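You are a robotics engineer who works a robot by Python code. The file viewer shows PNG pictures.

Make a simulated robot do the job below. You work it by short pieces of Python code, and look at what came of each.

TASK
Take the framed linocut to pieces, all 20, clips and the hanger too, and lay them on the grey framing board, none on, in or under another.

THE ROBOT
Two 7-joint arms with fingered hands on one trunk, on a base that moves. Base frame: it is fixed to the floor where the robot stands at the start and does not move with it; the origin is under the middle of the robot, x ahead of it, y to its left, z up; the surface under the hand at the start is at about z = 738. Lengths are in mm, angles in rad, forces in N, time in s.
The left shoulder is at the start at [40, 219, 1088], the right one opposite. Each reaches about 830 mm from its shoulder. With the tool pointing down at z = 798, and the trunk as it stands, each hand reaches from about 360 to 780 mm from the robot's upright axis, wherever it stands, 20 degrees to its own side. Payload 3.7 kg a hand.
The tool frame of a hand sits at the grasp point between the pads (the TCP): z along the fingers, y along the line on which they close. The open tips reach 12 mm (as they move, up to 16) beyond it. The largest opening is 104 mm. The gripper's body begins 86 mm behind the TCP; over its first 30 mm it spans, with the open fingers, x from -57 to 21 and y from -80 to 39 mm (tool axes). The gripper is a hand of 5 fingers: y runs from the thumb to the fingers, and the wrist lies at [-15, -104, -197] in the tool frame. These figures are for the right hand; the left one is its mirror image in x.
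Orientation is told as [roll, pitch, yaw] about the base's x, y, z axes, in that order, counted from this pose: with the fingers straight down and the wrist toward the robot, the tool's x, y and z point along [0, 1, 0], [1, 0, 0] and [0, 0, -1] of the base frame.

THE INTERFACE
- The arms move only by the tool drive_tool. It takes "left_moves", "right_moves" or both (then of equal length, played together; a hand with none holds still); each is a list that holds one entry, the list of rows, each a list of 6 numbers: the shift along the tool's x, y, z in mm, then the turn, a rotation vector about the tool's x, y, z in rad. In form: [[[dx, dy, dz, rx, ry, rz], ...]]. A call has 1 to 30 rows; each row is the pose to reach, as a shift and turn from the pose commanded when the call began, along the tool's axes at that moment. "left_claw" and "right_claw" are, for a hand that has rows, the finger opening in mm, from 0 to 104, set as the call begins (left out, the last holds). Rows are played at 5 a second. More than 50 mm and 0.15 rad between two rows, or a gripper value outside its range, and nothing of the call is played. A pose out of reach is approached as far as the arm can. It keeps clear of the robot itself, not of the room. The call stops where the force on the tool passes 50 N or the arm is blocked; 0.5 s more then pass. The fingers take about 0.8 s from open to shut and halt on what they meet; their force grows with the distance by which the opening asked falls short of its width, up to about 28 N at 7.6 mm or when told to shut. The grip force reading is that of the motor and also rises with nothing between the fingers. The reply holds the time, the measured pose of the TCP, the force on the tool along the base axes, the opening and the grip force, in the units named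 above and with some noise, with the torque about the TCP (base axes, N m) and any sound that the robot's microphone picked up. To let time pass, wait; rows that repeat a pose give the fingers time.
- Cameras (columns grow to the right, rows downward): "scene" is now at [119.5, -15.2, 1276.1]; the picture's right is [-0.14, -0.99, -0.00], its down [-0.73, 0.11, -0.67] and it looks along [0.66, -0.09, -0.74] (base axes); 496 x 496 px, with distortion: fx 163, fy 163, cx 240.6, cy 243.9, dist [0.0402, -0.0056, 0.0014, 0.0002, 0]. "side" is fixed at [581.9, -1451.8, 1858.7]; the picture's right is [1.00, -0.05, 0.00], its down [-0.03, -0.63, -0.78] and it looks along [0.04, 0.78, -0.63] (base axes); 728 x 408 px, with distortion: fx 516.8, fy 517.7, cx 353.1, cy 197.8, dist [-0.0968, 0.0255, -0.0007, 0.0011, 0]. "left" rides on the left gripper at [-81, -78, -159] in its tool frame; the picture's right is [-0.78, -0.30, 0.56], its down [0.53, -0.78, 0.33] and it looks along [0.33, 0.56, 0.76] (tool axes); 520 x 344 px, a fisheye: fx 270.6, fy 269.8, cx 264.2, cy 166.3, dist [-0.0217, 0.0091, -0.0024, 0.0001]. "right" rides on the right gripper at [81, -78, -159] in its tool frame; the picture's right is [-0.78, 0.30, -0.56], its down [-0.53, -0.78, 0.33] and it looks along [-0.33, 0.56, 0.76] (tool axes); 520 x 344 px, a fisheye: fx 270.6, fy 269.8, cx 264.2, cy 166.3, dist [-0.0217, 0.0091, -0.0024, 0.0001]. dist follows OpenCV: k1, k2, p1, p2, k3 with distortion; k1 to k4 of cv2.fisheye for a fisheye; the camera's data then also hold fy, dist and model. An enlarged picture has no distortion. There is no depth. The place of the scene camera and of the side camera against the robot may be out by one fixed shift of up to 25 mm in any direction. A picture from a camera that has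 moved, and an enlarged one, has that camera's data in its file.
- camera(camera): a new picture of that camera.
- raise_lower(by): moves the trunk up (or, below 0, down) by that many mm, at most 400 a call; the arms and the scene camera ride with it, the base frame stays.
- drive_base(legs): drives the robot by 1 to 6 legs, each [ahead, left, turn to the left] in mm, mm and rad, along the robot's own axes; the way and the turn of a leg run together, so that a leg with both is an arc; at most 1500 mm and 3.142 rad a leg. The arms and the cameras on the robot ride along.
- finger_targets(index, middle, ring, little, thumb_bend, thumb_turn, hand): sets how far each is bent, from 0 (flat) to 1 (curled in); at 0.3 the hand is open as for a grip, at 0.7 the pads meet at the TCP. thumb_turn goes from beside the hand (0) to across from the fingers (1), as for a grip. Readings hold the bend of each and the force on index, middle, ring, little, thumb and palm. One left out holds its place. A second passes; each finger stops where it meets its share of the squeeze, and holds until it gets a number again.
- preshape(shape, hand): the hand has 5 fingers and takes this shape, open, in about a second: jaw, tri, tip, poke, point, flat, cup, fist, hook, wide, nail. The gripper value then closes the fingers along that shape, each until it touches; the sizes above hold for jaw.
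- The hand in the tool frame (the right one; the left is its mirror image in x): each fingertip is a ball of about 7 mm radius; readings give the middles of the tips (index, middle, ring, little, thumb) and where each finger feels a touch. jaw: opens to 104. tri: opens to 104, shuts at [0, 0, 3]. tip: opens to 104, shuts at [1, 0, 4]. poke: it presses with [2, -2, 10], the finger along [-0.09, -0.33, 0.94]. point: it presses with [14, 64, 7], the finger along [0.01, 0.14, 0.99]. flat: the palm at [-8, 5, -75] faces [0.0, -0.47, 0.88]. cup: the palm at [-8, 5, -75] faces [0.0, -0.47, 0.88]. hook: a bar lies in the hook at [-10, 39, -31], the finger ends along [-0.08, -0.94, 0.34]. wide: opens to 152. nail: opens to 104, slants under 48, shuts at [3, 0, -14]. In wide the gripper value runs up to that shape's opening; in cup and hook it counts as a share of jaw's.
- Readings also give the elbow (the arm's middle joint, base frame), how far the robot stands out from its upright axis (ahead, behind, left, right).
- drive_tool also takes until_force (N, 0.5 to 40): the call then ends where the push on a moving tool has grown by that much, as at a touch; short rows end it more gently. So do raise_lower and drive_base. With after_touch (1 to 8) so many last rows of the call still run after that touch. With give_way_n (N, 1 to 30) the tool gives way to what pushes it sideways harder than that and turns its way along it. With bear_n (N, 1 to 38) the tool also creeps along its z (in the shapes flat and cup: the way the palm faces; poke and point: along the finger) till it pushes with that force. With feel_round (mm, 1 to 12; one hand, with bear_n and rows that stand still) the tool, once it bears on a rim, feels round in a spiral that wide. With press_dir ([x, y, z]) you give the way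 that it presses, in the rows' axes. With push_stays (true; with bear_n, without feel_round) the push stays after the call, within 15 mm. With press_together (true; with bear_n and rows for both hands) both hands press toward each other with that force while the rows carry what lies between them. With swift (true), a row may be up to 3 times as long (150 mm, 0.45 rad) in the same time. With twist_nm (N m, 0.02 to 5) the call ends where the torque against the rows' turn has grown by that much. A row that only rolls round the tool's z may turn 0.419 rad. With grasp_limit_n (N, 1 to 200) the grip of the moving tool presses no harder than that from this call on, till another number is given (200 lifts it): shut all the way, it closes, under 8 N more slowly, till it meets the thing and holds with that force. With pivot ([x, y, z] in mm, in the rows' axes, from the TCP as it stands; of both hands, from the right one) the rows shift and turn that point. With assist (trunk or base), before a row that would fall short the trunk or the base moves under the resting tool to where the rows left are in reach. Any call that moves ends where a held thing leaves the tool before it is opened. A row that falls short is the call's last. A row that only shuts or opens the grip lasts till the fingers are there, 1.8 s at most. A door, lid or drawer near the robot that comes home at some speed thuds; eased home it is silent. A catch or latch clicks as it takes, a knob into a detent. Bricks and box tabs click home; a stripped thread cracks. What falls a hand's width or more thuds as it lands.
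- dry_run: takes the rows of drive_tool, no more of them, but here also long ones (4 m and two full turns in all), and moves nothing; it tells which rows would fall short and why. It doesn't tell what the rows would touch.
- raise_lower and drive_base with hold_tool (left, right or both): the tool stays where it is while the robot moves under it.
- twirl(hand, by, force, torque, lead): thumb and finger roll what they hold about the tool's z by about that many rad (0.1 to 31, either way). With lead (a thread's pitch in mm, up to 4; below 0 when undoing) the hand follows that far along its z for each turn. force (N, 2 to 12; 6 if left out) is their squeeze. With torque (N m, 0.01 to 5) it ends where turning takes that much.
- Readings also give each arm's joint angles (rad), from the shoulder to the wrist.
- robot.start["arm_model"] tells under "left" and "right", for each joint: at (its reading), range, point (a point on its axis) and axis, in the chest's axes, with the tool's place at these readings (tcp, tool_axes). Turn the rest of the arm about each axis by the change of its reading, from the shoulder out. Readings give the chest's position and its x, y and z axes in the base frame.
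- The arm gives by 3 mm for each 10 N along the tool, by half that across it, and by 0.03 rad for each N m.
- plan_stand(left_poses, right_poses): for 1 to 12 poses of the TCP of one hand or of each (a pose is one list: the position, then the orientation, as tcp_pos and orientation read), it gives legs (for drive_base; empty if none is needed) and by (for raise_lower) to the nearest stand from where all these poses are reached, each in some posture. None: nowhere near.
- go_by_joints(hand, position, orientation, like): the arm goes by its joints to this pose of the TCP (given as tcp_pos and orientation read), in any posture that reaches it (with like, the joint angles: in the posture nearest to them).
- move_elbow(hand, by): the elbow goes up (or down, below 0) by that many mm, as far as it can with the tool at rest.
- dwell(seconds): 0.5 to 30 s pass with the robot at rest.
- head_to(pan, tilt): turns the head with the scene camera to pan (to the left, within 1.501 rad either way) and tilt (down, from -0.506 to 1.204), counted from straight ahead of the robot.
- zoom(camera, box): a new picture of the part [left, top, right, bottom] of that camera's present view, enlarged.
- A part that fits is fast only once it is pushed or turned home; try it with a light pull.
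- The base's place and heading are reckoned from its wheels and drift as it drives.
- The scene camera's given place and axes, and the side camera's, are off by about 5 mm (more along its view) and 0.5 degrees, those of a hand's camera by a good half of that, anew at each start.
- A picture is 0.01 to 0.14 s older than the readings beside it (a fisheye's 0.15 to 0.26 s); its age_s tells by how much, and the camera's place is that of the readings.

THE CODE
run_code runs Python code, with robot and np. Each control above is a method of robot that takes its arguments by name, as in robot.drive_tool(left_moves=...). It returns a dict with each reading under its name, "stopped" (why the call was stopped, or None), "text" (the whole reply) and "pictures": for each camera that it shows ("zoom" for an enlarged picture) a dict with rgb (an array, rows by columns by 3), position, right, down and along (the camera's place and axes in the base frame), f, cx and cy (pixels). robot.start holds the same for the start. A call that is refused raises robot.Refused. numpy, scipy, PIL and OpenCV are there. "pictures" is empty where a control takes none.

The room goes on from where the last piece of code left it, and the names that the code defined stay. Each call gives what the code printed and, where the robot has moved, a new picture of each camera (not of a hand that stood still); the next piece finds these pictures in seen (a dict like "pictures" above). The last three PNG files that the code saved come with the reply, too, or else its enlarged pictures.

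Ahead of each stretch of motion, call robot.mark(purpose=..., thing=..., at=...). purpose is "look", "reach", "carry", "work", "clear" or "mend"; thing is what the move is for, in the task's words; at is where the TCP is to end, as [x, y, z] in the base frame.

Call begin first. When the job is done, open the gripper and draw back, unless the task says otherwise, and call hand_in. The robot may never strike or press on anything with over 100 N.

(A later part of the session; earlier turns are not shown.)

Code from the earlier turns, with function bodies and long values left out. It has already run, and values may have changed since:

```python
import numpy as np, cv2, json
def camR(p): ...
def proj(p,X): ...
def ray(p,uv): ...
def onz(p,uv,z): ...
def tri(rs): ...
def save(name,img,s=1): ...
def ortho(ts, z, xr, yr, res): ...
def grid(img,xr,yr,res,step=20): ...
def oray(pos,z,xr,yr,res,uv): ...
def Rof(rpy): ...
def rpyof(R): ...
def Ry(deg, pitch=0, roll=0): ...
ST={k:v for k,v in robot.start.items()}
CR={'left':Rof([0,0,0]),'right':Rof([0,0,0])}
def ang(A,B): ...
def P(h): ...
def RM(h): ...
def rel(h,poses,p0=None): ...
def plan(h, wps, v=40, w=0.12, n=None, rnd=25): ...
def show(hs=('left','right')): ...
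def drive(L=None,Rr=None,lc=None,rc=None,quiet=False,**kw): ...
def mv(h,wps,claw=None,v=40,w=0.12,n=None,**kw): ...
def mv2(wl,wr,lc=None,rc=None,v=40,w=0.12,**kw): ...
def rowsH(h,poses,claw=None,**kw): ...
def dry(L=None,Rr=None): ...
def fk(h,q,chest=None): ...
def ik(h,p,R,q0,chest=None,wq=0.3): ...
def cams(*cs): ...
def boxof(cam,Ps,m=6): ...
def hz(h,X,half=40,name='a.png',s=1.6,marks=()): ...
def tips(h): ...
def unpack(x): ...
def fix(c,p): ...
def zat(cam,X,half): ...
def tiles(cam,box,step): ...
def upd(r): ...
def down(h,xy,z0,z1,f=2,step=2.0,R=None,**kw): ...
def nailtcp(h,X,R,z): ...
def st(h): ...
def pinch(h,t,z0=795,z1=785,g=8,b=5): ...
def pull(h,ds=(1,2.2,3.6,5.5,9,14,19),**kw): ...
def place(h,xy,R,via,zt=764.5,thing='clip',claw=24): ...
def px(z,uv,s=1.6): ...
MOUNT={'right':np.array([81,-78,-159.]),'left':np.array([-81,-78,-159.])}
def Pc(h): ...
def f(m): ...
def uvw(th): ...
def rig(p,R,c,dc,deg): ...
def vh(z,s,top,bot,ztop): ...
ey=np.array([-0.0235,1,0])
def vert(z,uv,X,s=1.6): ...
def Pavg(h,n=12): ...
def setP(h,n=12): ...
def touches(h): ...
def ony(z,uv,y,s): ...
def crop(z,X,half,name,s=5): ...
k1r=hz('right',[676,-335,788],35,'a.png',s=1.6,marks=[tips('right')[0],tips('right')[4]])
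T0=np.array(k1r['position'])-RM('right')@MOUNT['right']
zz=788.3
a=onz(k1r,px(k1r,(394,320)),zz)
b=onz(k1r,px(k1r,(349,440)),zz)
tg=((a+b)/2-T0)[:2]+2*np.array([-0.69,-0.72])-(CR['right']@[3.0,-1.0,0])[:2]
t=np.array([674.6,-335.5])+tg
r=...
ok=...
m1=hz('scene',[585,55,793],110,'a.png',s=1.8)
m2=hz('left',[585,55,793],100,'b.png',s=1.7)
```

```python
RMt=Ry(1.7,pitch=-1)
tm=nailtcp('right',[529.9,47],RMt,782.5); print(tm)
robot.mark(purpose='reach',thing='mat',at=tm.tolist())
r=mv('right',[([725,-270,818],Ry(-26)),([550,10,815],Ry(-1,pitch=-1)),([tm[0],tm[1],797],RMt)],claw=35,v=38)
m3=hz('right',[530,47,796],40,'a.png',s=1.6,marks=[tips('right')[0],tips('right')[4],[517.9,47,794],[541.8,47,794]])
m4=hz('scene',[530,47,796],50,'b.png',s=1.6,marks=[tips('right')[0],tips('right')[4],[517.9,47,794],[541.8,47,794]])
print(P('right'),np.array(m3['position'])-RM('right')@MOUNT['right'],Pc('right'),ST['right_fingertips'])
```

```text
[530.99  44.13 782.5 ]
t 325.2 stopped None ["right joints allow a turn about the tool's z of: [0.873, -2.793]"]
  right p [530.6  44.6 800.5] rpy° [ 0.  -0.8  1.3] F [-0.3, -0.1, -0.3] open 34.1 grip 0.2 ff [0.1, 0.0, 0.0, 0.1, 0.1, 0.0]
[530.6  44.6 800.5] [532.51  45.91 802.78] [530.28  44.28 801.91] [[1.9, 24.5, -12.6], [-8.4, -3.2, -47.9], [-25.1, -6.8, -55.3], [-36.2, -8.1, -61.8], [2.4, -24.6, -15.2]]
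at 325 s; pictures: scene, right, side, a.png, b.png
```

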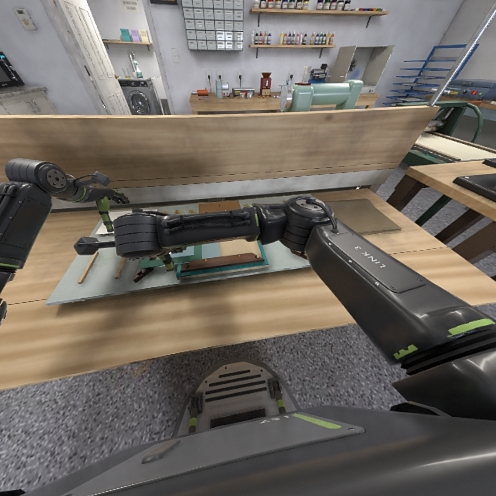

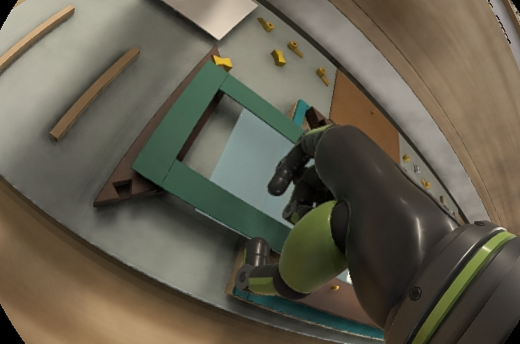

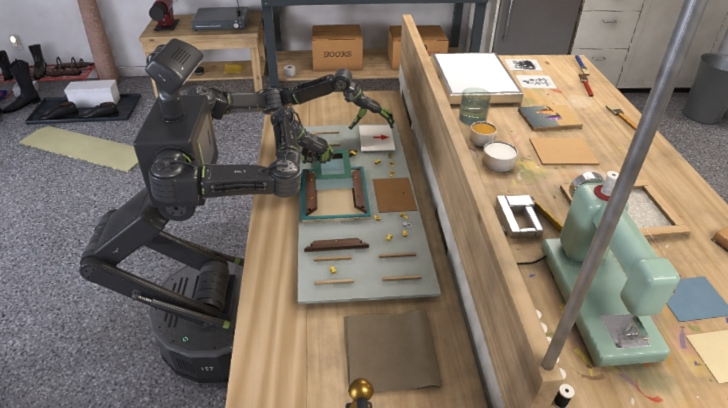

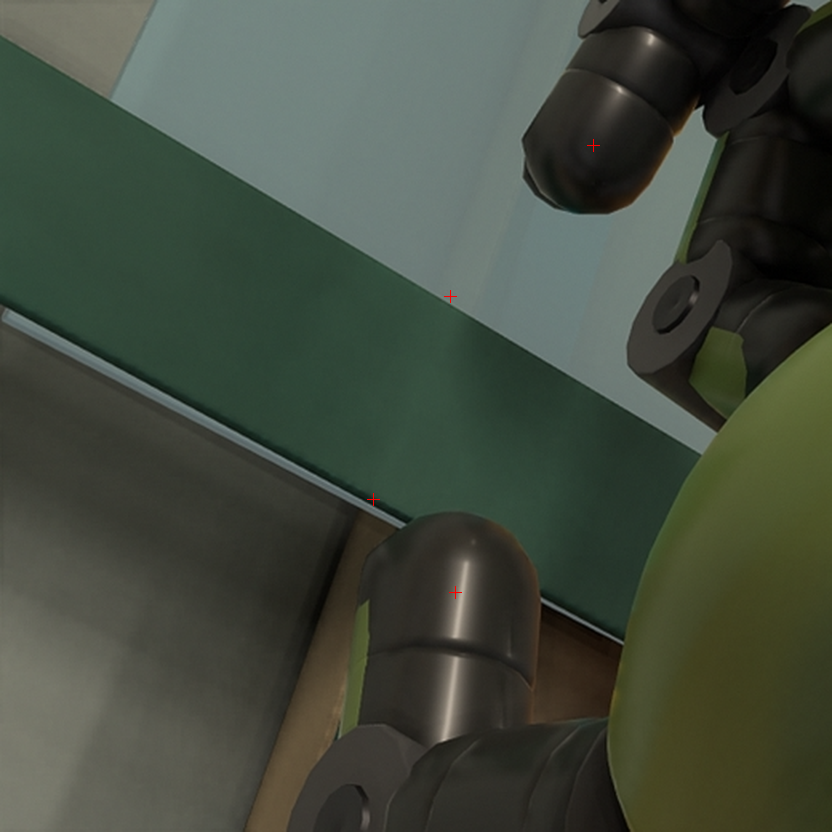

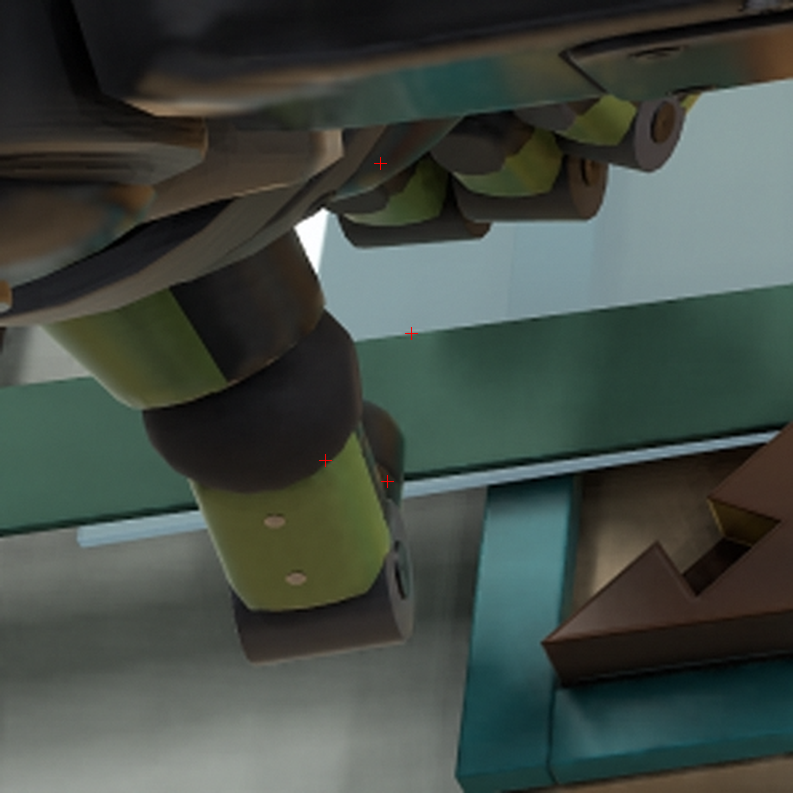

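```python
ST['right_tcp_pos']=[531.0,44.8,800.3]
r=rowsH('right',[([530.6,44.5,z_],None) for z_ in (795,790,786.5,784.5,783,781.8,780.6)],until_force=1.2); touches('right')
p=P('right')
r=rowsH('right',[(p,None)]*4,claw=0,grasp_limit_n=6); touches('right'); st('right')
robot.mark(purpose='carry',thing='mat',at=[530.6,44.5,797])
p=P('right')
r=rowsH('right',[(p+[0,0,d],None) for d in (2,5,9,13,13)]); touches('right')
m3=hz('right',[560,70,800],80,'a.png',s=1.6)
m4=hz('left',[600,90,800],90,'b.png',s=1.6)
m5=hz('side',[585,30,800],110,'c.png',s=1.4)
```

```text
t 327.0 stopped stopped in row 7 (right hand): the force on the tool changed by as much as was asked; the commanded pose now lies on the row's line, as far along as the tool got ["right joints allow a turn about the tool's z of: [0.873, -2.793]", "stopped in row 7 (right hand): the force on the tool changed by as much as was asked; the commanded pose now lies on the row's line, as far along as the tool got"]
  right p [530.7  44.5 782.6] rpy° [ 0.1 -0.7  1.4] F [0.6, 0.5, -0.2] open 35.6 grip 0.0 ff [0.3, 0.1, 0.0, 0.0, 0.1, 0.0]
    0 off [-3.6  3.7 -8.1] at [551.2  50.6 788.3] N 0.3
t 329.1 stopped None ["right joints allow a turn about the tool's z of: [0.873, -2.793]"]
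  right p [530.8  44.5 782.7] rpy° [ 0.1 -0.7  1.4] F [0.6, 0.5, -0.5] open 17.3 grip 6.4 ff [8.5, 0.1, 0.0, 0.0, 6.7, 0.1]
    0 off [-4.9 -2.4 -5.6] at [541.3  46.3 791.4] N 8.5
    4 off [ 5.3 -3.  -7.5] at [517.8  43.1 789.3] N 6.7
  tips [3.9, 15.6, -14.1] [2.0, -18.0, -14.4] z [796.99 796.89] touch [[1.6, 10.6, -8.6], None, None, None, [-1.1, -12.9, -6.8]] mean [-0.01, 0.1, 0.11]
t 330.3 stopped None ["right joints allow a turn about the tool's z of: [0.873, -2.793]"]
  right p [530.7  44.8 797.2] rpy° [ 0.1 -0.7  1.4] F [-0.2, -0.1, -1.0] open 17.0 grip 6.0 ff [7.6, 0.0, 0.0, 0.0, 6.1, 0.0]
    0 off [-3.1 -1.7 -4.7] at [541.8  47.2 806.9] N 7.6
    4 off [ 6.4 -3.5 -7.6] at [518.9  43.1 804.4] N 6.1
at 330 s; pictures: scene, right, side, a.png, b.png, c.png
```

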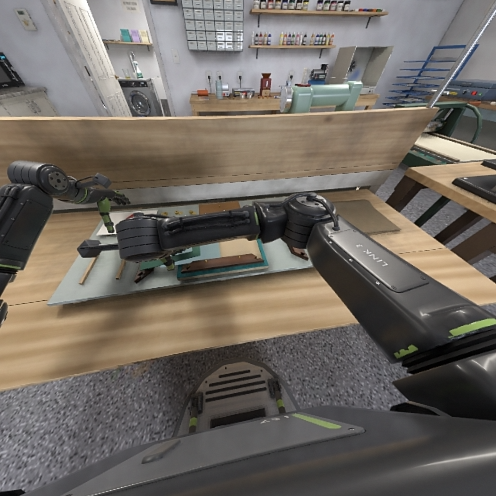

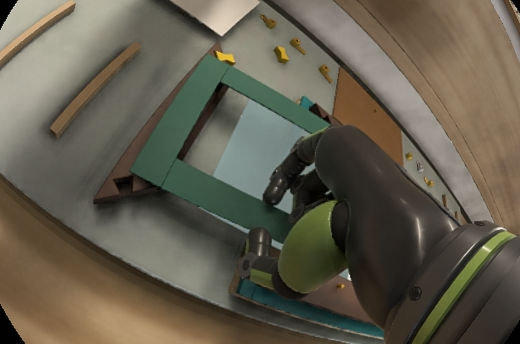

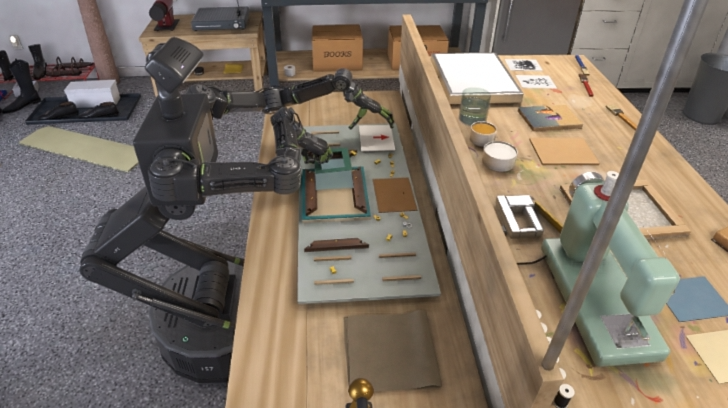

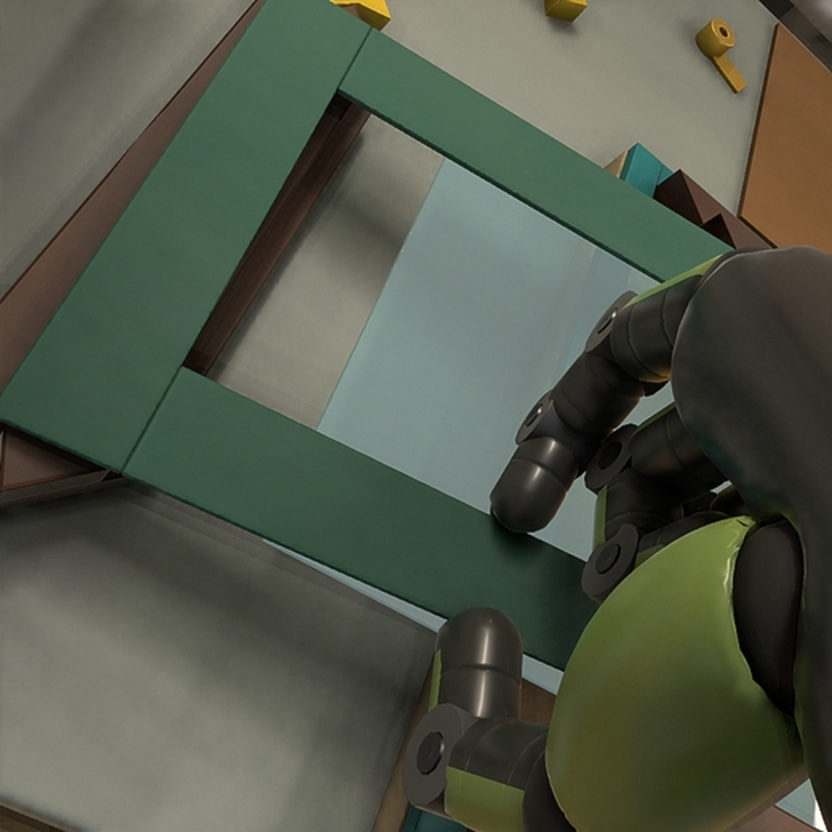

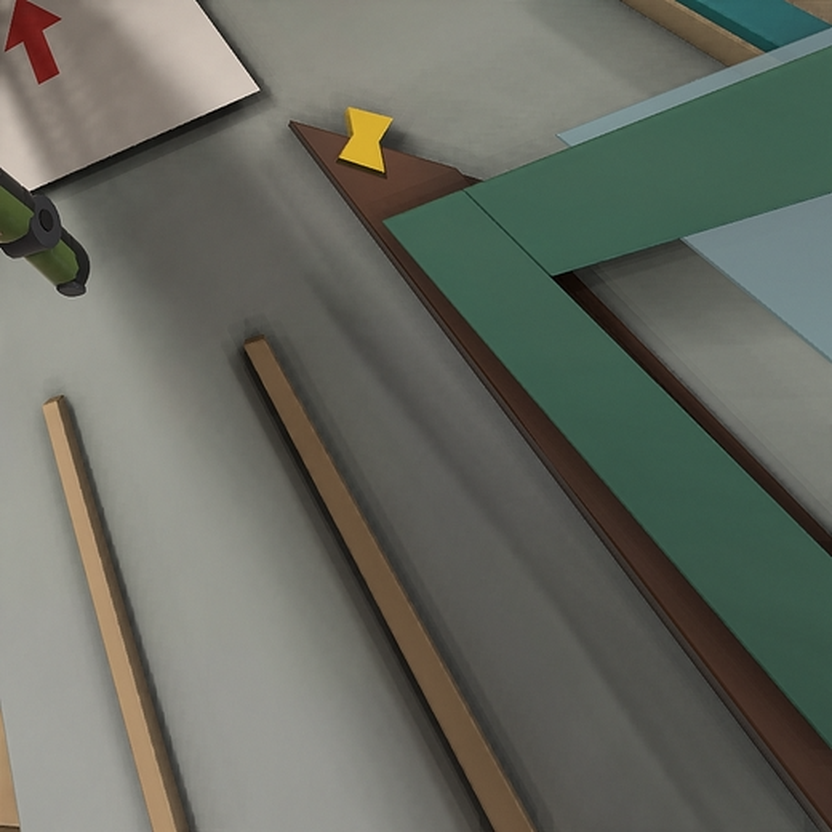

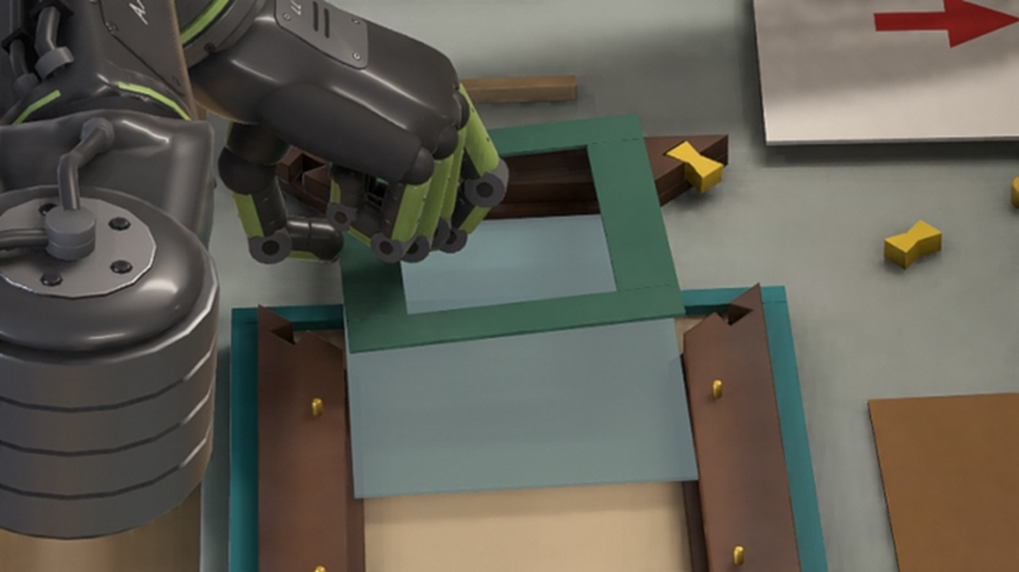

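```python
print('far left',tri([ray(m4,px(m4,(384,221))),ray(m5,px(m5,(638,115),1.4))]))
print('win far left',tri([ray(m4,px(m4,(552,275))),ray(m5,px(m5,(587,145),1.4)),ray(m3,px(m3,(340,91)))]))
for zz in (802,805,808): print(zz,'NR',onz(m5,px(m5,(350,352),1.4),zz).round(1),'wNL',onz(m3,px(m3,(181,366)),zz).round(1),'NL',onz(m3,px(m3,(-2,419)),zz).round(1))
for zz in (810,815,820): print(zz,'FR',onz(m5,px(m5,(682,315),1.4),zz).round(1))
print('paneFR side',onz(m5,px(m5,(697,481),1.4),793.5).round(1),'paneNR',onz(m5,px(m5,(355,495),1.4),793.5).round(1),'paneFL',onz(m4,px(m4,(556,134)),788.7).round(1))
bz=hz('side',[770,-440,778],110,'a.png',s=1.4)
```

```text
far left (array([638.63, 147.15, 799.4 ]), [0.23301271601816034, 0.23301271601811535])
win far left (array([617.37, 122.86, 801.63]), [0.15316307788842878, 0.05011666374009319, 0.17191424723788876])
802 NR [523.4 -14.6 802. ] wNL [535.1 118.  802. ] NL [509.6 136.6 802. ]
805 NR [523.6 -18.7 805. ] wNL [533.5 118.1 805. ] NL [508.4 136.3 805. ]
808 NR [523.7 -22.8 808. ] wNL [531.9 118.2 808. ] NL [507.3 136.1 808. ]
810 FR [649.7  -7.7 810. ]
815 FR [649.4 -14.6 815. ]
820 FR [649.  -21.6 820. ]
paneFR side [651.4 -89.6 793.5] paneNR [525.5 -92.1 793.5] paneFL [644.7  91.  788.7]
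at 330 s; pictures: a.png
```

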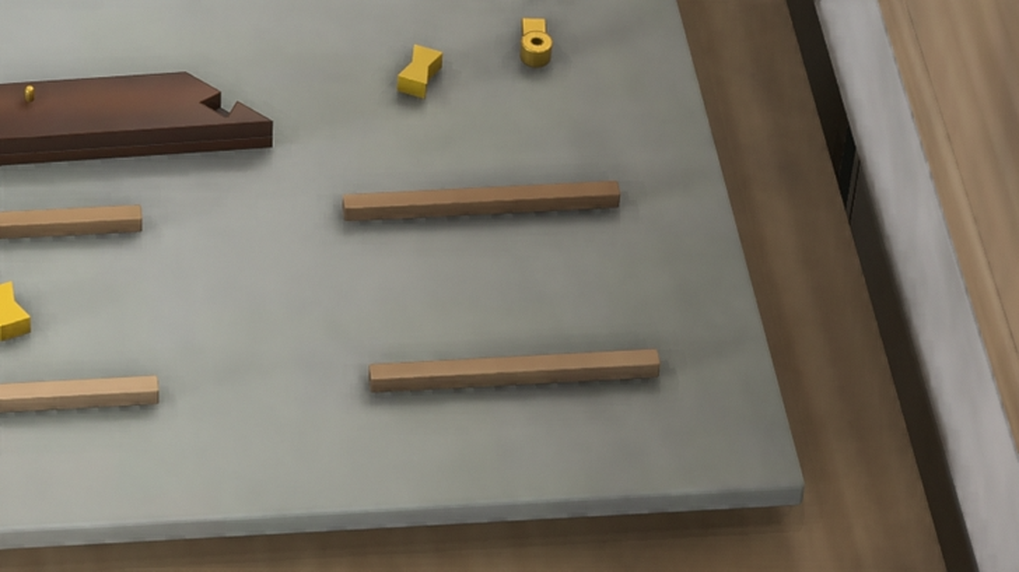

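```python
b1=(onz(bz,px(bz,(343,199),1.4),778.5)+onz(bz,px(bz,(619,184),1.4),778.5))/2; b2=(onz(bz,px(bz,(369,369),1.4),778.5)+onz(bz,px(bz,(659,353),1.4),778.5))/2; bc=(b1+b2)/2; print(b1,b2,bc)
tx,ty=bc[0]-49.7,bc[1]-10
RM2=Ry(0.2,roll=7.5,pitch=2)
RP=Ry(1.3,roll=-5.7,pitch=-1.7)
robot.mark(purpose='carry',thing='mat',at=[tx,ty,771])
wr=[([538,25,818],Ry(1.5,roll=3.5,pitch=0.5)),([600,-150,822],RM2),([695,-390,812],RM2),([tx,ty,795],RM2),([tx,ty,783],RM2)]
wl=[([720,225,822],None),([600,70,815],RP),([585.5,52.5,800],RP)]
n=len(plan('right',wr,v=32)); pl=plan('left',wl,n=n); pr=plan('right',wr,n=n); print(n,dry(L=pl,Rr=pr))
r=drive(L=pl,Rr=pr); touches('right')
m5=hz('side',[760,-440,785],110,'a.png',s=1.4)
m4=hz('scene',[760,-440,785],110,'b.png',s=1.6)
```

```text
[ 764.98 -390.86  778.5 ] [ 767.13 -481.05  778.5 ] [ 766.05 -435.95  778.5 ]
19 every row is in reach
left fingertips at the last pose, as now bent (base frame): [[660.0, 49.0, 813.0], [661.0, 65.0, 809.0], [660.0, 83.0, 812.0], [656.0, 101.0, 831.0], [505.0, 53.0, 809.0]]
right fingertips at the last pose, as now bent (base frame): [[731.0, -446.0, 793.0], [716.0, -463.0, 836.0], [714.0, -481.0, 841.0], [712.0, -494.0, 844.0], [698.0, -448.0, 795.0]]
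t 335.1 stopped None ["left joints allow a turn about the tool's z of: [3.84, -1.92]", "right joints allow a turn about the tool's z of: [1.745, -1.047]"]
  left p [582.6  52.4 799.8] rpy° [-5.4 -1.   0.5] F [0.3, 0.8, 0.7] open 141.5 grip 0.1 ff [0.0, 0.0, 0.1, 0.0, 0.0, 0.0]
  right p [ 716.5 -447.4  778.7] rpy° [7.4 2.3 0.1] F [-0.2, -0.1, 0.0] open 16.9 grip 6.2 ff [10.3, 0.0, 0.0, 0.0, 6.1, 0.0]
    0 off [-4.   0.2 -2.9] at [ 728.4 -445.8  788. ] N 10.3
    4 off [ 5.2 -2.3 -8.1] at [ 704.4 -449.4  786.6] N 6.1
at 335 s; pictures: scene, right, left, side, a.png, b.png
```

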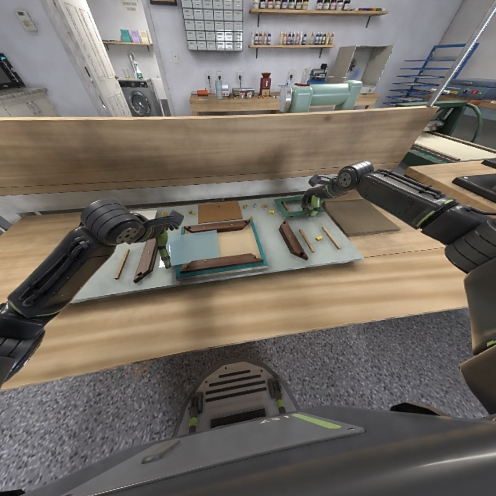

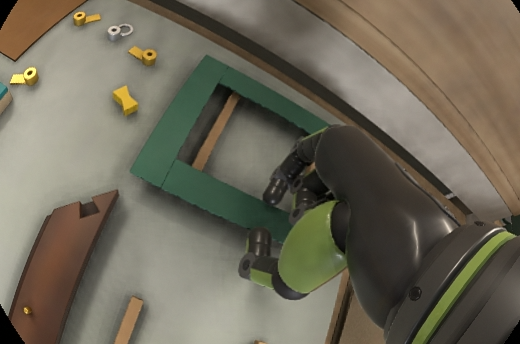

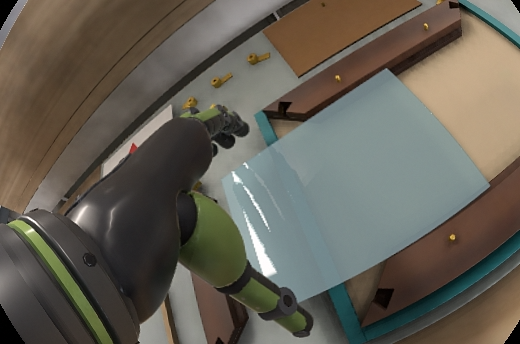

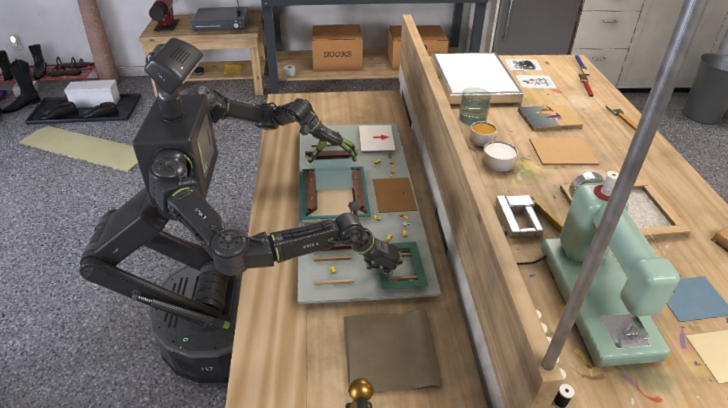

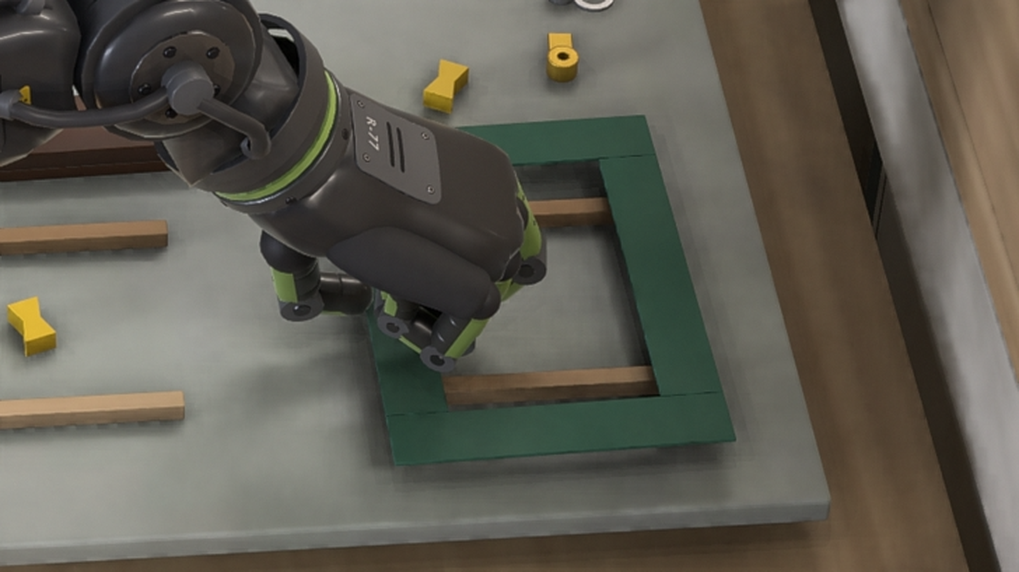

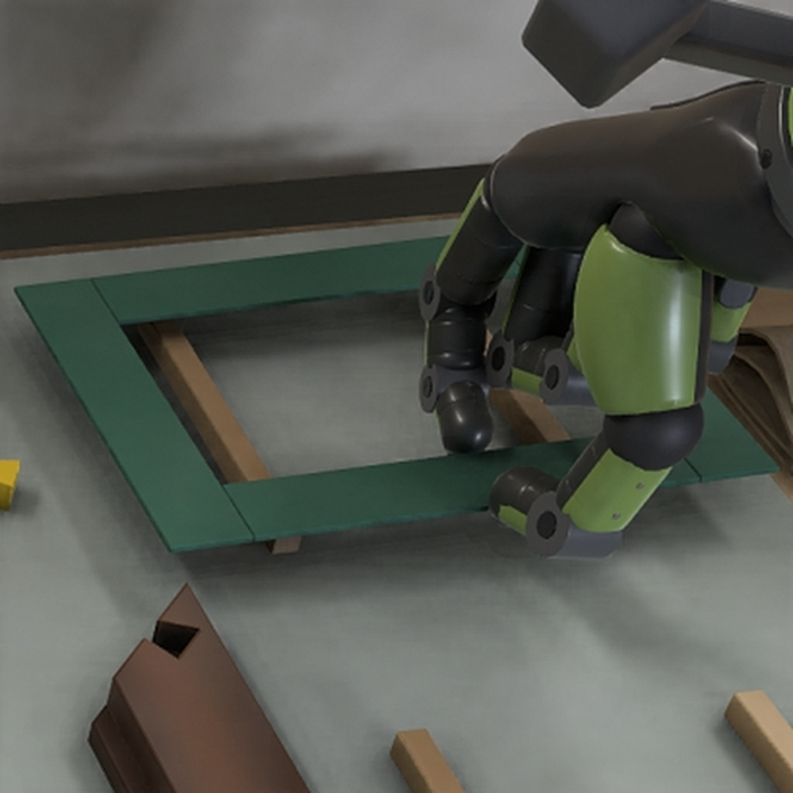

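```python
p=P('right')
r=rowsH('right',[([716.5,-446.5,z_],None) for z_ in (776,773.5,772,770.8,769.8)],until_force=1.0); touches('right')
p=P('right'); robot.mark(purpose='clear',thing='mat',at=[712,-440,805])
r=rowsH('right',[(p,None),(p,None),(p+[0,0,4],None),(p+[0,0,14],None),(p+[-2,2,28],Ry(0.5,roll=5,pitch=1)),(p+[-5,6,38],Ry(1,roll=3))],claw=40)
m5=hz('side',[760,-440,785],110,'a.png',s=1.4)
q1=hz('left',[590,40,790],85,'b.png',s=1.7)
q2=hz('scene',[570,30,790],100,'c.png',s=1.8)
print(P('left'),np.array(q1['position'])-RM('left')@MOUNT['left'],Pc('left'))
```

```text
t 336.5 stopped stopped in row 5 (right hand): the force on the tool changed by as much as was asked; the commanded pose now lies on the row's line, as far along as the tool got ["right joints allow a turn about the tool's z of: [1.745, -1.047]", "stopped in row 5 (right hand): the force on the tool changed by as much as was asked; the commanded pose now lies on the row's line, as far along as the tool got"]
  right p [ 715.2 -446.3  772.3] rpy° [7.6 2.3 0.1] F [0.2, 0.9, 0.7] open 16.9 grip 6.3 ff [10.7, 0.0, 0.1, 0.0, 6.3, 0.1]
    0 off [-4.4 -1.4 -5. ] at [ 726.4 -446.5  780.7] N 10.7
    4 off [ 5.6 -2.9 -8.3] at [ 703.5 -449.   780. ] N 6.3
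t 339.0 stopped None ["right joints allow a turn about the tool's z of: [1.92, -1.222]"]
  right p [ 709.2 -440.6  809. ] rpy° [3.5 0.5 0.8] F [0.8, 0.0, -0.6] open 40.4 grip 0.0 ff [0.0, 0.1, 0.0, 0.1, 0.0, 0.1]
[582.5  52.7 799.8] [584.17  53.1  803.36] [582.38  52.98 802.26]
at 339 s; pictures: scene, right, side, a.png, b.png, c.png
```

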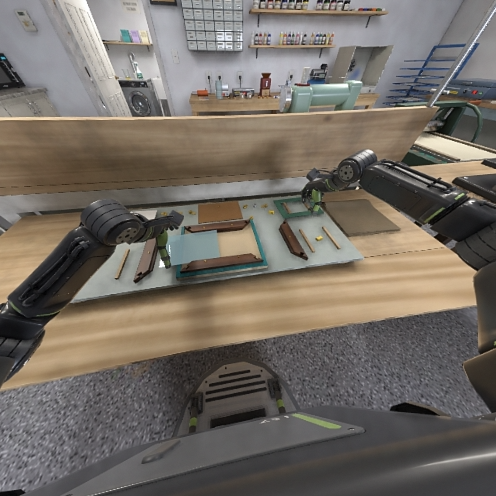

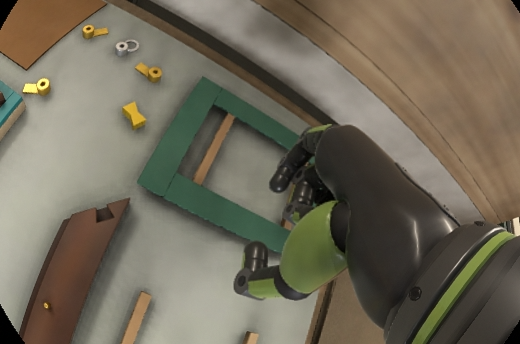

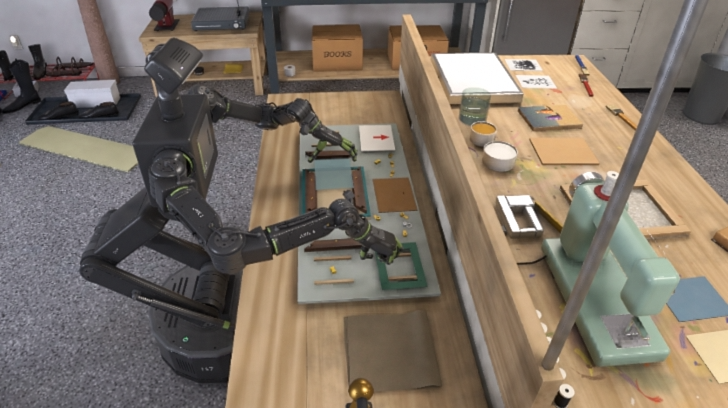

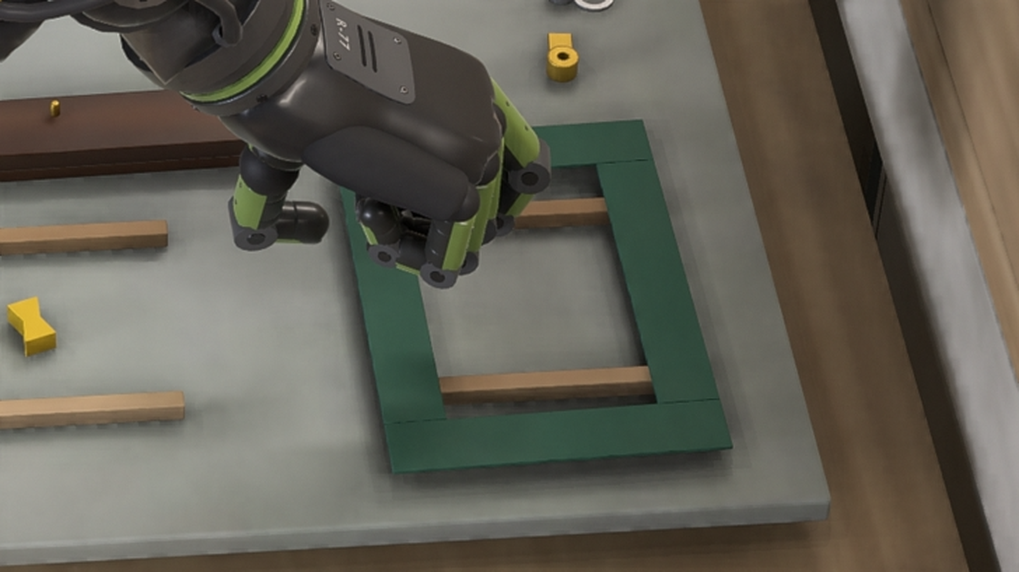

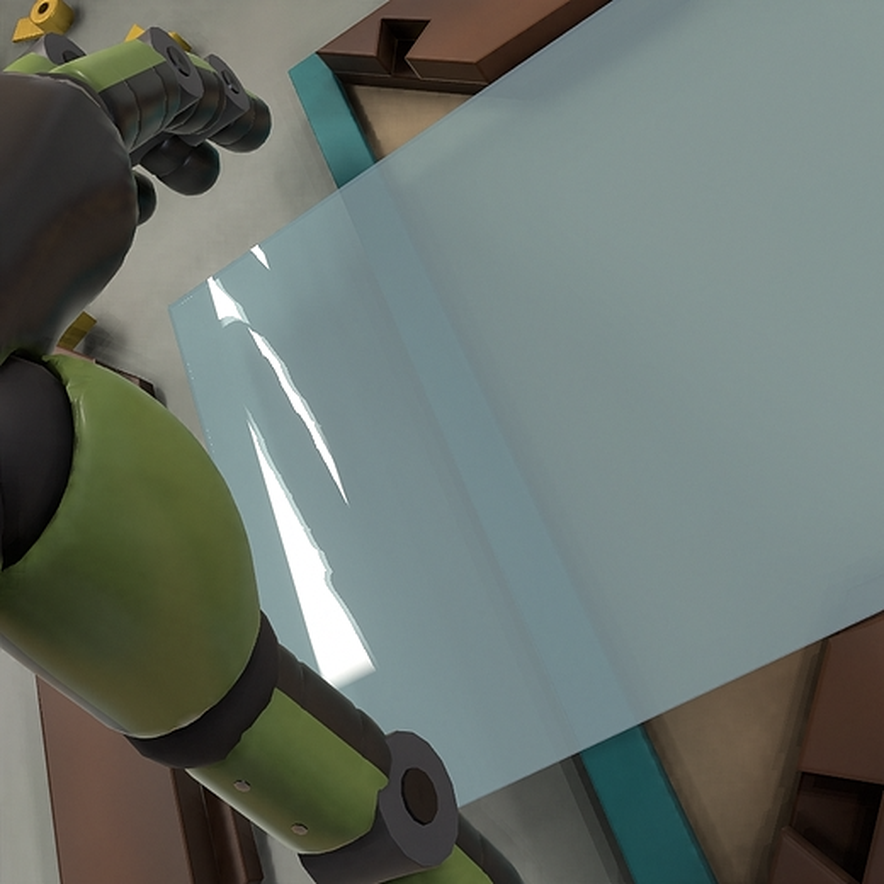

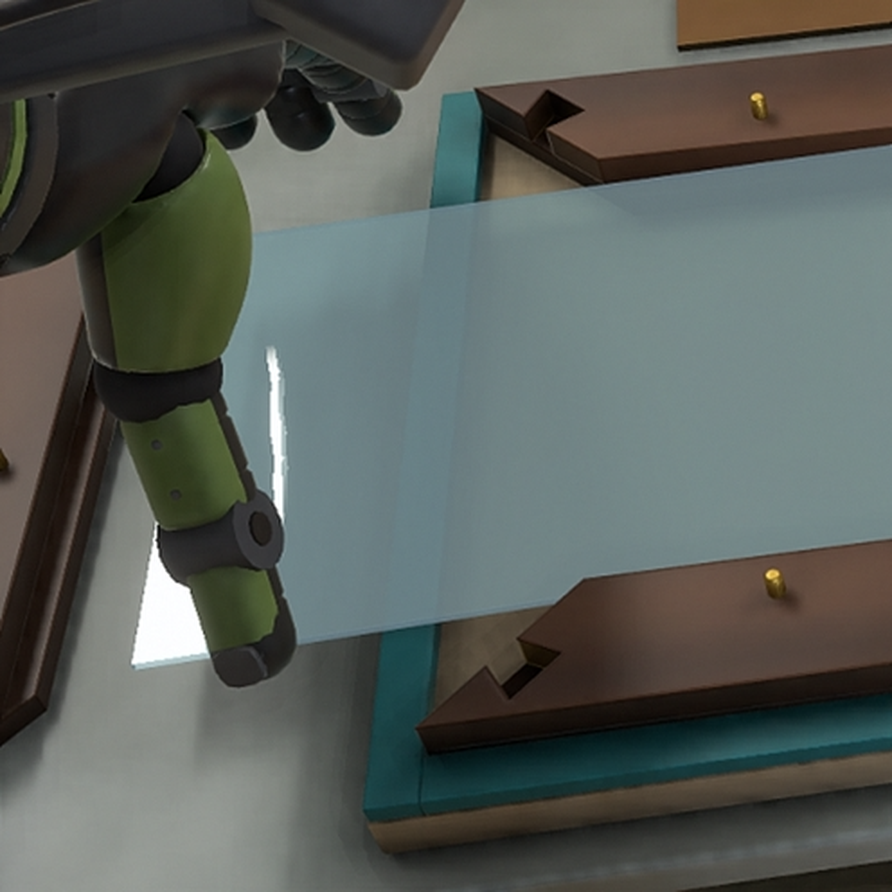

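```python
ST['left_tcp_pos']=[583,52.8,800.5]
RP=Ry(2.3,roll=-5.7,pitch=-2.1)
robot.mark(purpose='reach',thing='pane',at=[583.7,52.5,781.3])
r=rowsH('left',[([583.7,52.5,z_],RP) for z_ in (796,789,784,781.5,781)],claw=138); print(tips('left').round(1))
p=P('left')
r=rowsH('left',[(p,None)]*4,claw=112,grasp_limit_n=16); touches('left'); st('left')
robot.mark(purpose='carry',thing='pane',at=[583.7,52.5,792])
p=P('left')
r=rowsH('left',[(p+[0,0,d],None) for d in (1.5,3.5,6,9,11,11)]); touches('left'); print(ST['left_ft_torque'])
q2=hz('scene',[570,0,795],110,'c.png',s=1.8)
m5=hz('side',[585,0,795],110,'a.png',s=1.4)
```

```text
t 340.2 stopped None ["left joints allow a turn about the tool's z of: [3.84, -0.524]"]
  left p [583.4  53.2 781.4] rpy° [-5.4 -1.5  1.3] F [-0.2, -0.4, 0.2] open 138.5 grip 0.1 ff [0.0, 0.0, 0.0, 0.0, 0.1, 0.0]
[[659.1  50.1 791.6]
 [659.4  65.7 789.4]
 [659.4  84.  791.7]
 [654.6 102.1 811.3]
 [505.8  51.5 787.3]]
t 342.0 stopped None ["left joints allow a turn about the tool's z of: [3.84, -0.524]"]
  left p [583.4  52.2 782.5] rpy° [-5.4 -1.5  1.3] F [-0.2, 1.0, 3.6] open 118.7 grip 15.8 ff [10.9, 5.9, 2.4, 0.0, 19.9, 0.1]
    0 off [-4.9 -2.2  2.4] at [646.5  46.1 789.3] N 10.9
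    1 off [-2.5  0.3  3.7] at [646.2  65.2 787. ] N 5.9
    2 off [-4.6 -0.2  1.6] at [644.5  81.6 787. ] N 2.4
    4 off [4.9 0.8 5.2] at [518.9  50.9 789.8] N 19.9
  tips [-5.6, 68.0, -2.1] [-0.9, -69.3, -3.8] z [786.88 784.56] touch [[-7.9, 63.1, -4.4], [11.3, 63.2, -3.9], [27.7, 61.8, -5.5], None, [-0.7, -64.3, -8.9]] mean [-0.31, 0.11, 2.03]
t 343.5 stopped None ["left joints allow a turn about the tool's z of: [3.84, -1.92]"]
  left p [583.1  52.9 792.6] rpy° [-5.3 -1.5  1.4] F [-0.4, 0.0, -1.8] open 117.5 grip 15.7 ff [10.5, 5.5, 2.6, 0.1, 18.4, 0.0]
    0 off [-4.1 -0.   0.8] at [645.2  48.7 797.6] N 10.5
    1 off [-3.7 -0.9  3.6] at [645.3  65.  796.4] N 5.5
    2 off [-3.8 -0.1  3.3] at [644.9  82.7 798.8] N 2.6
    4 off [5.  1.3 4.4] at [517.8  52.4 799.2] N 18.4
[0.02, -0.04, 0.05]
at 344 s; pictures: scene, left, side, c.png, a.png
```

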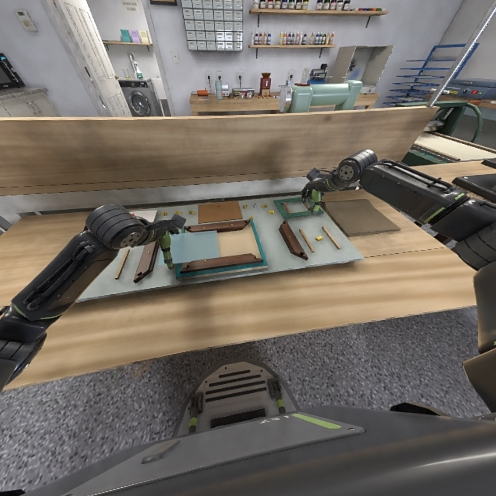

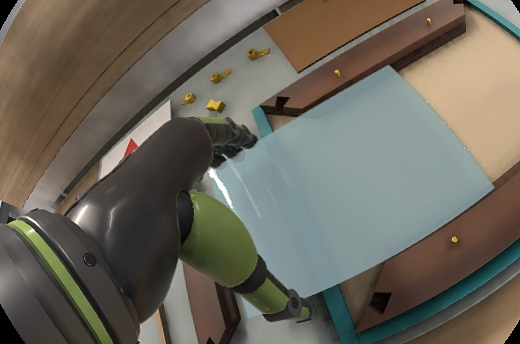

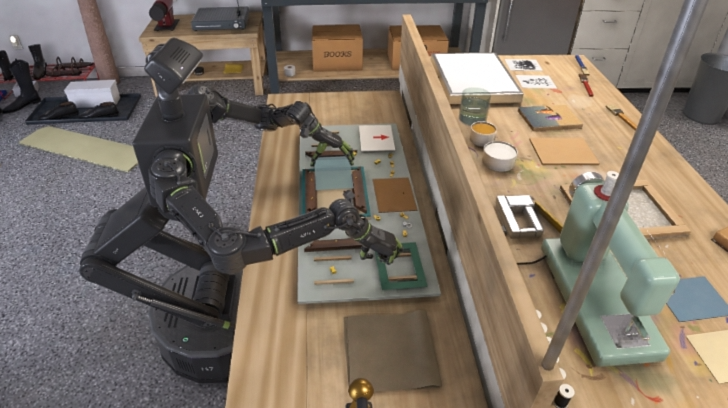

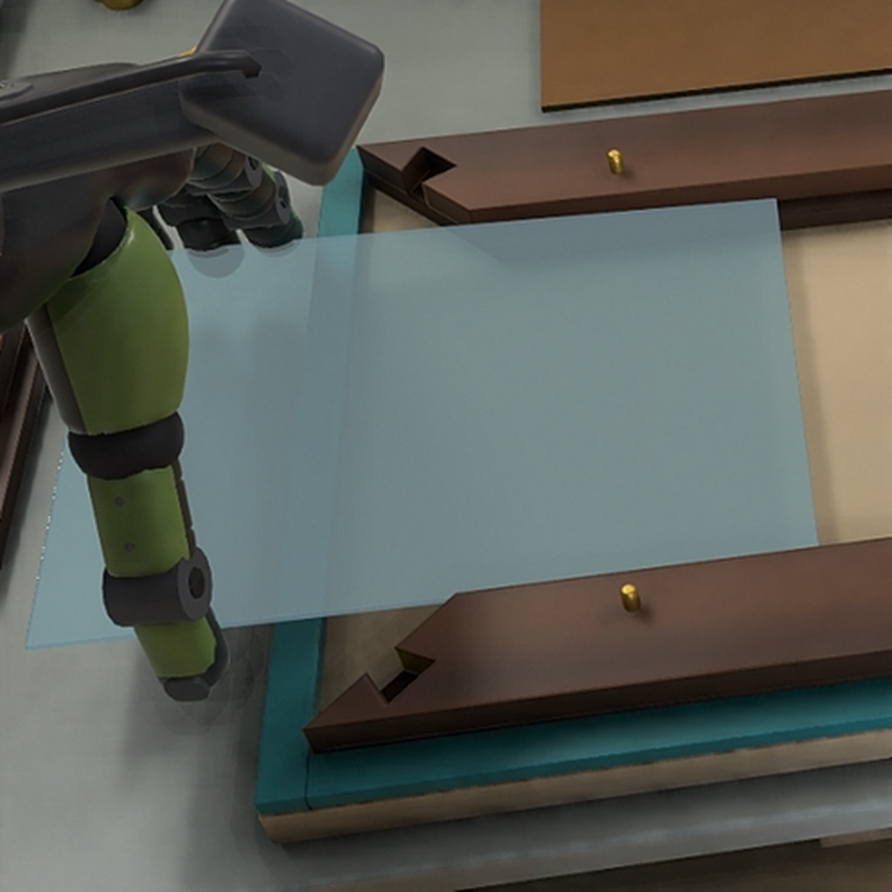

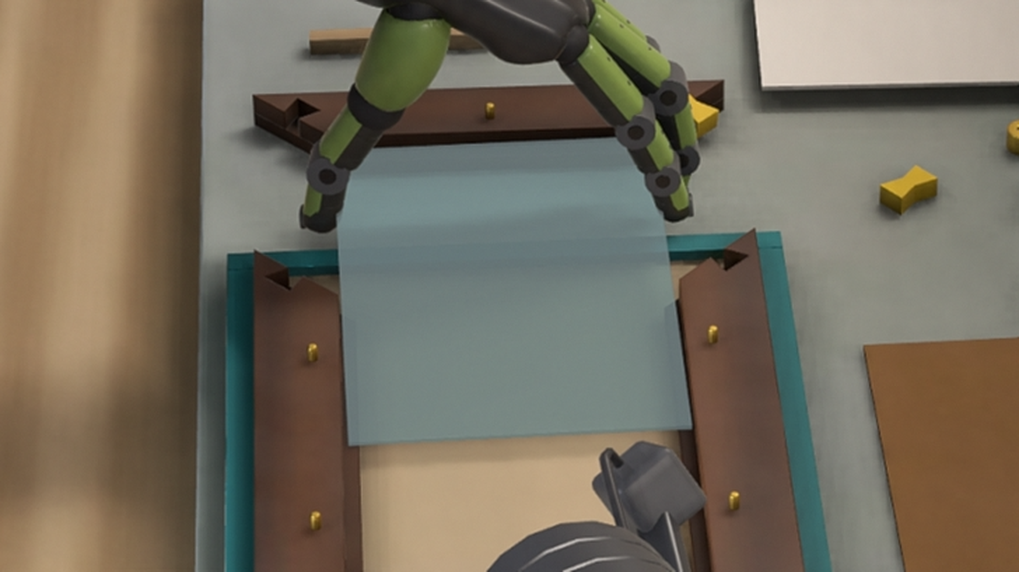

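```python
print('FR',tri([ray(q2,px(q2,(777,198),1.8)),ray(m5,px(m5,(693,428),1.4))]))
print('NR',onz(m5,px(m5,(349,443),1.4),792).round(1),'NL',[onz(q2,px(q2,(25,646),1.8),z_).round(1) for z_ in (798,801)])
print('pin',tri([ray(m5,px(m5,(490,104),1.4)),ray(q1,px(q1,(490,104),1.7))])[1], onz(m5,px(m5,(490,105),1.4),793).round(1), onz(m5,px(m5,(491,117),1.4),786.5).round(1))
```

```text
FR (array([652.08, -85.52, 790.13]), [0.5928750756272284, 0.5928750756272757])
NR [524.9 -91.8 792. ] NL [array([519.1,  88. , 798. ]), array([516.8,  86.5, 801. ])]
pin [3.176294331007839, 3.1762943310075635] [579.9 126.8 793. ] [580.2 127.8 786.5]
at 344 s; pictures: none, as the robot has not moved
```

```python
robot.mark(purpose='carry',thing='pane',at=[582,104,789])
p=P('left'); RPa=Ry(2.3,roll=-1,pitch=-2.1); RPb=Ry(2.3,roll=3.3,pitch=-2.1)
r=mv('left',[(p+ey*24+[0,0,0],RPa),(p+ey*49+[0,0,-1],RPb),(p+ey*52+[0,0,-3.3],RPb)],v=9); touches('left')
if not r['stopped']:
    robot.mark(purpose='reach',thing='pane',at=[583.5,52,785])
    p=P('left'); RPc=Ry(2.3,roll=-2.9,pitch=-2.1)
    r=rowsH('left',[(p,None),(p,None),(p+[0.3,-6,0],None),([582.8,82,788],Ry(2.3,roll=1,pitch=-2.1)),([583.3,62,786.5],Ry(2.3,roll=-1.5,pitch=-2.1)),([583.5,54,785.3],RPc),([583.5,52.5,784.8],RPc),([583.5,52.5,784.8],RPc)],claw=138)
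    print(tips('left').round(1))
q2=hz('scene',[570,40,795],120,'c.png',s=1.8)
m5=hz('side',[585,40,795],110,'a.png',s=1.4)
q1=hz('left',[590,40,793],85,'b.png',s=1.7)
```

```text
t 345.6 stopped None ["left joints allow a turn about the tool's z of: [3.84, -1.92]"]
  left p [581.6 105.3 790.4] rpy° [ 3.6 -1.3  1.5] F [-0.3, 0.1, -1.1] open 118.0 grip 16.1 ff [11.4, 6.0, 3.7, 0.2, 20.7, 0.1]
    0 off [-4.8 -0.5  3.4] at [644.  100.1 796.6] N 11.4
    1 off [-3.4 -0.7  2.8] at [644.3 116.5 794.5] N 6.0
    2 off [-3.6  0.1  0.9] at [642.1 134.4 797.8] N 3.7
    4 off [ 5.2 -0.2  4.3] at [516.6 102.6 797.1] N 20.7
t 348.0 stopped None ["left joints allow a turn about the tool's z of: [3.84, -1.92]"]
  left p [583.7  51.  784.2] rpy° [-2.7 -1.5  1.3] F [0.1, 0.0, -0.1] open 139.2 grip 0.0 ff [0.0, 0.0, 0.1, 0.0, 0.0, 0.0]
[[658.5  46.8 795.1]
 [660.4  63.7 792.3]
 [659.7  80.7 795.6]
 [653.2  97.8 814.5]
 [506.1  49.  791.4]]
at 348 s; pictures: scene, left, side, c.png, a.png, b.png
```

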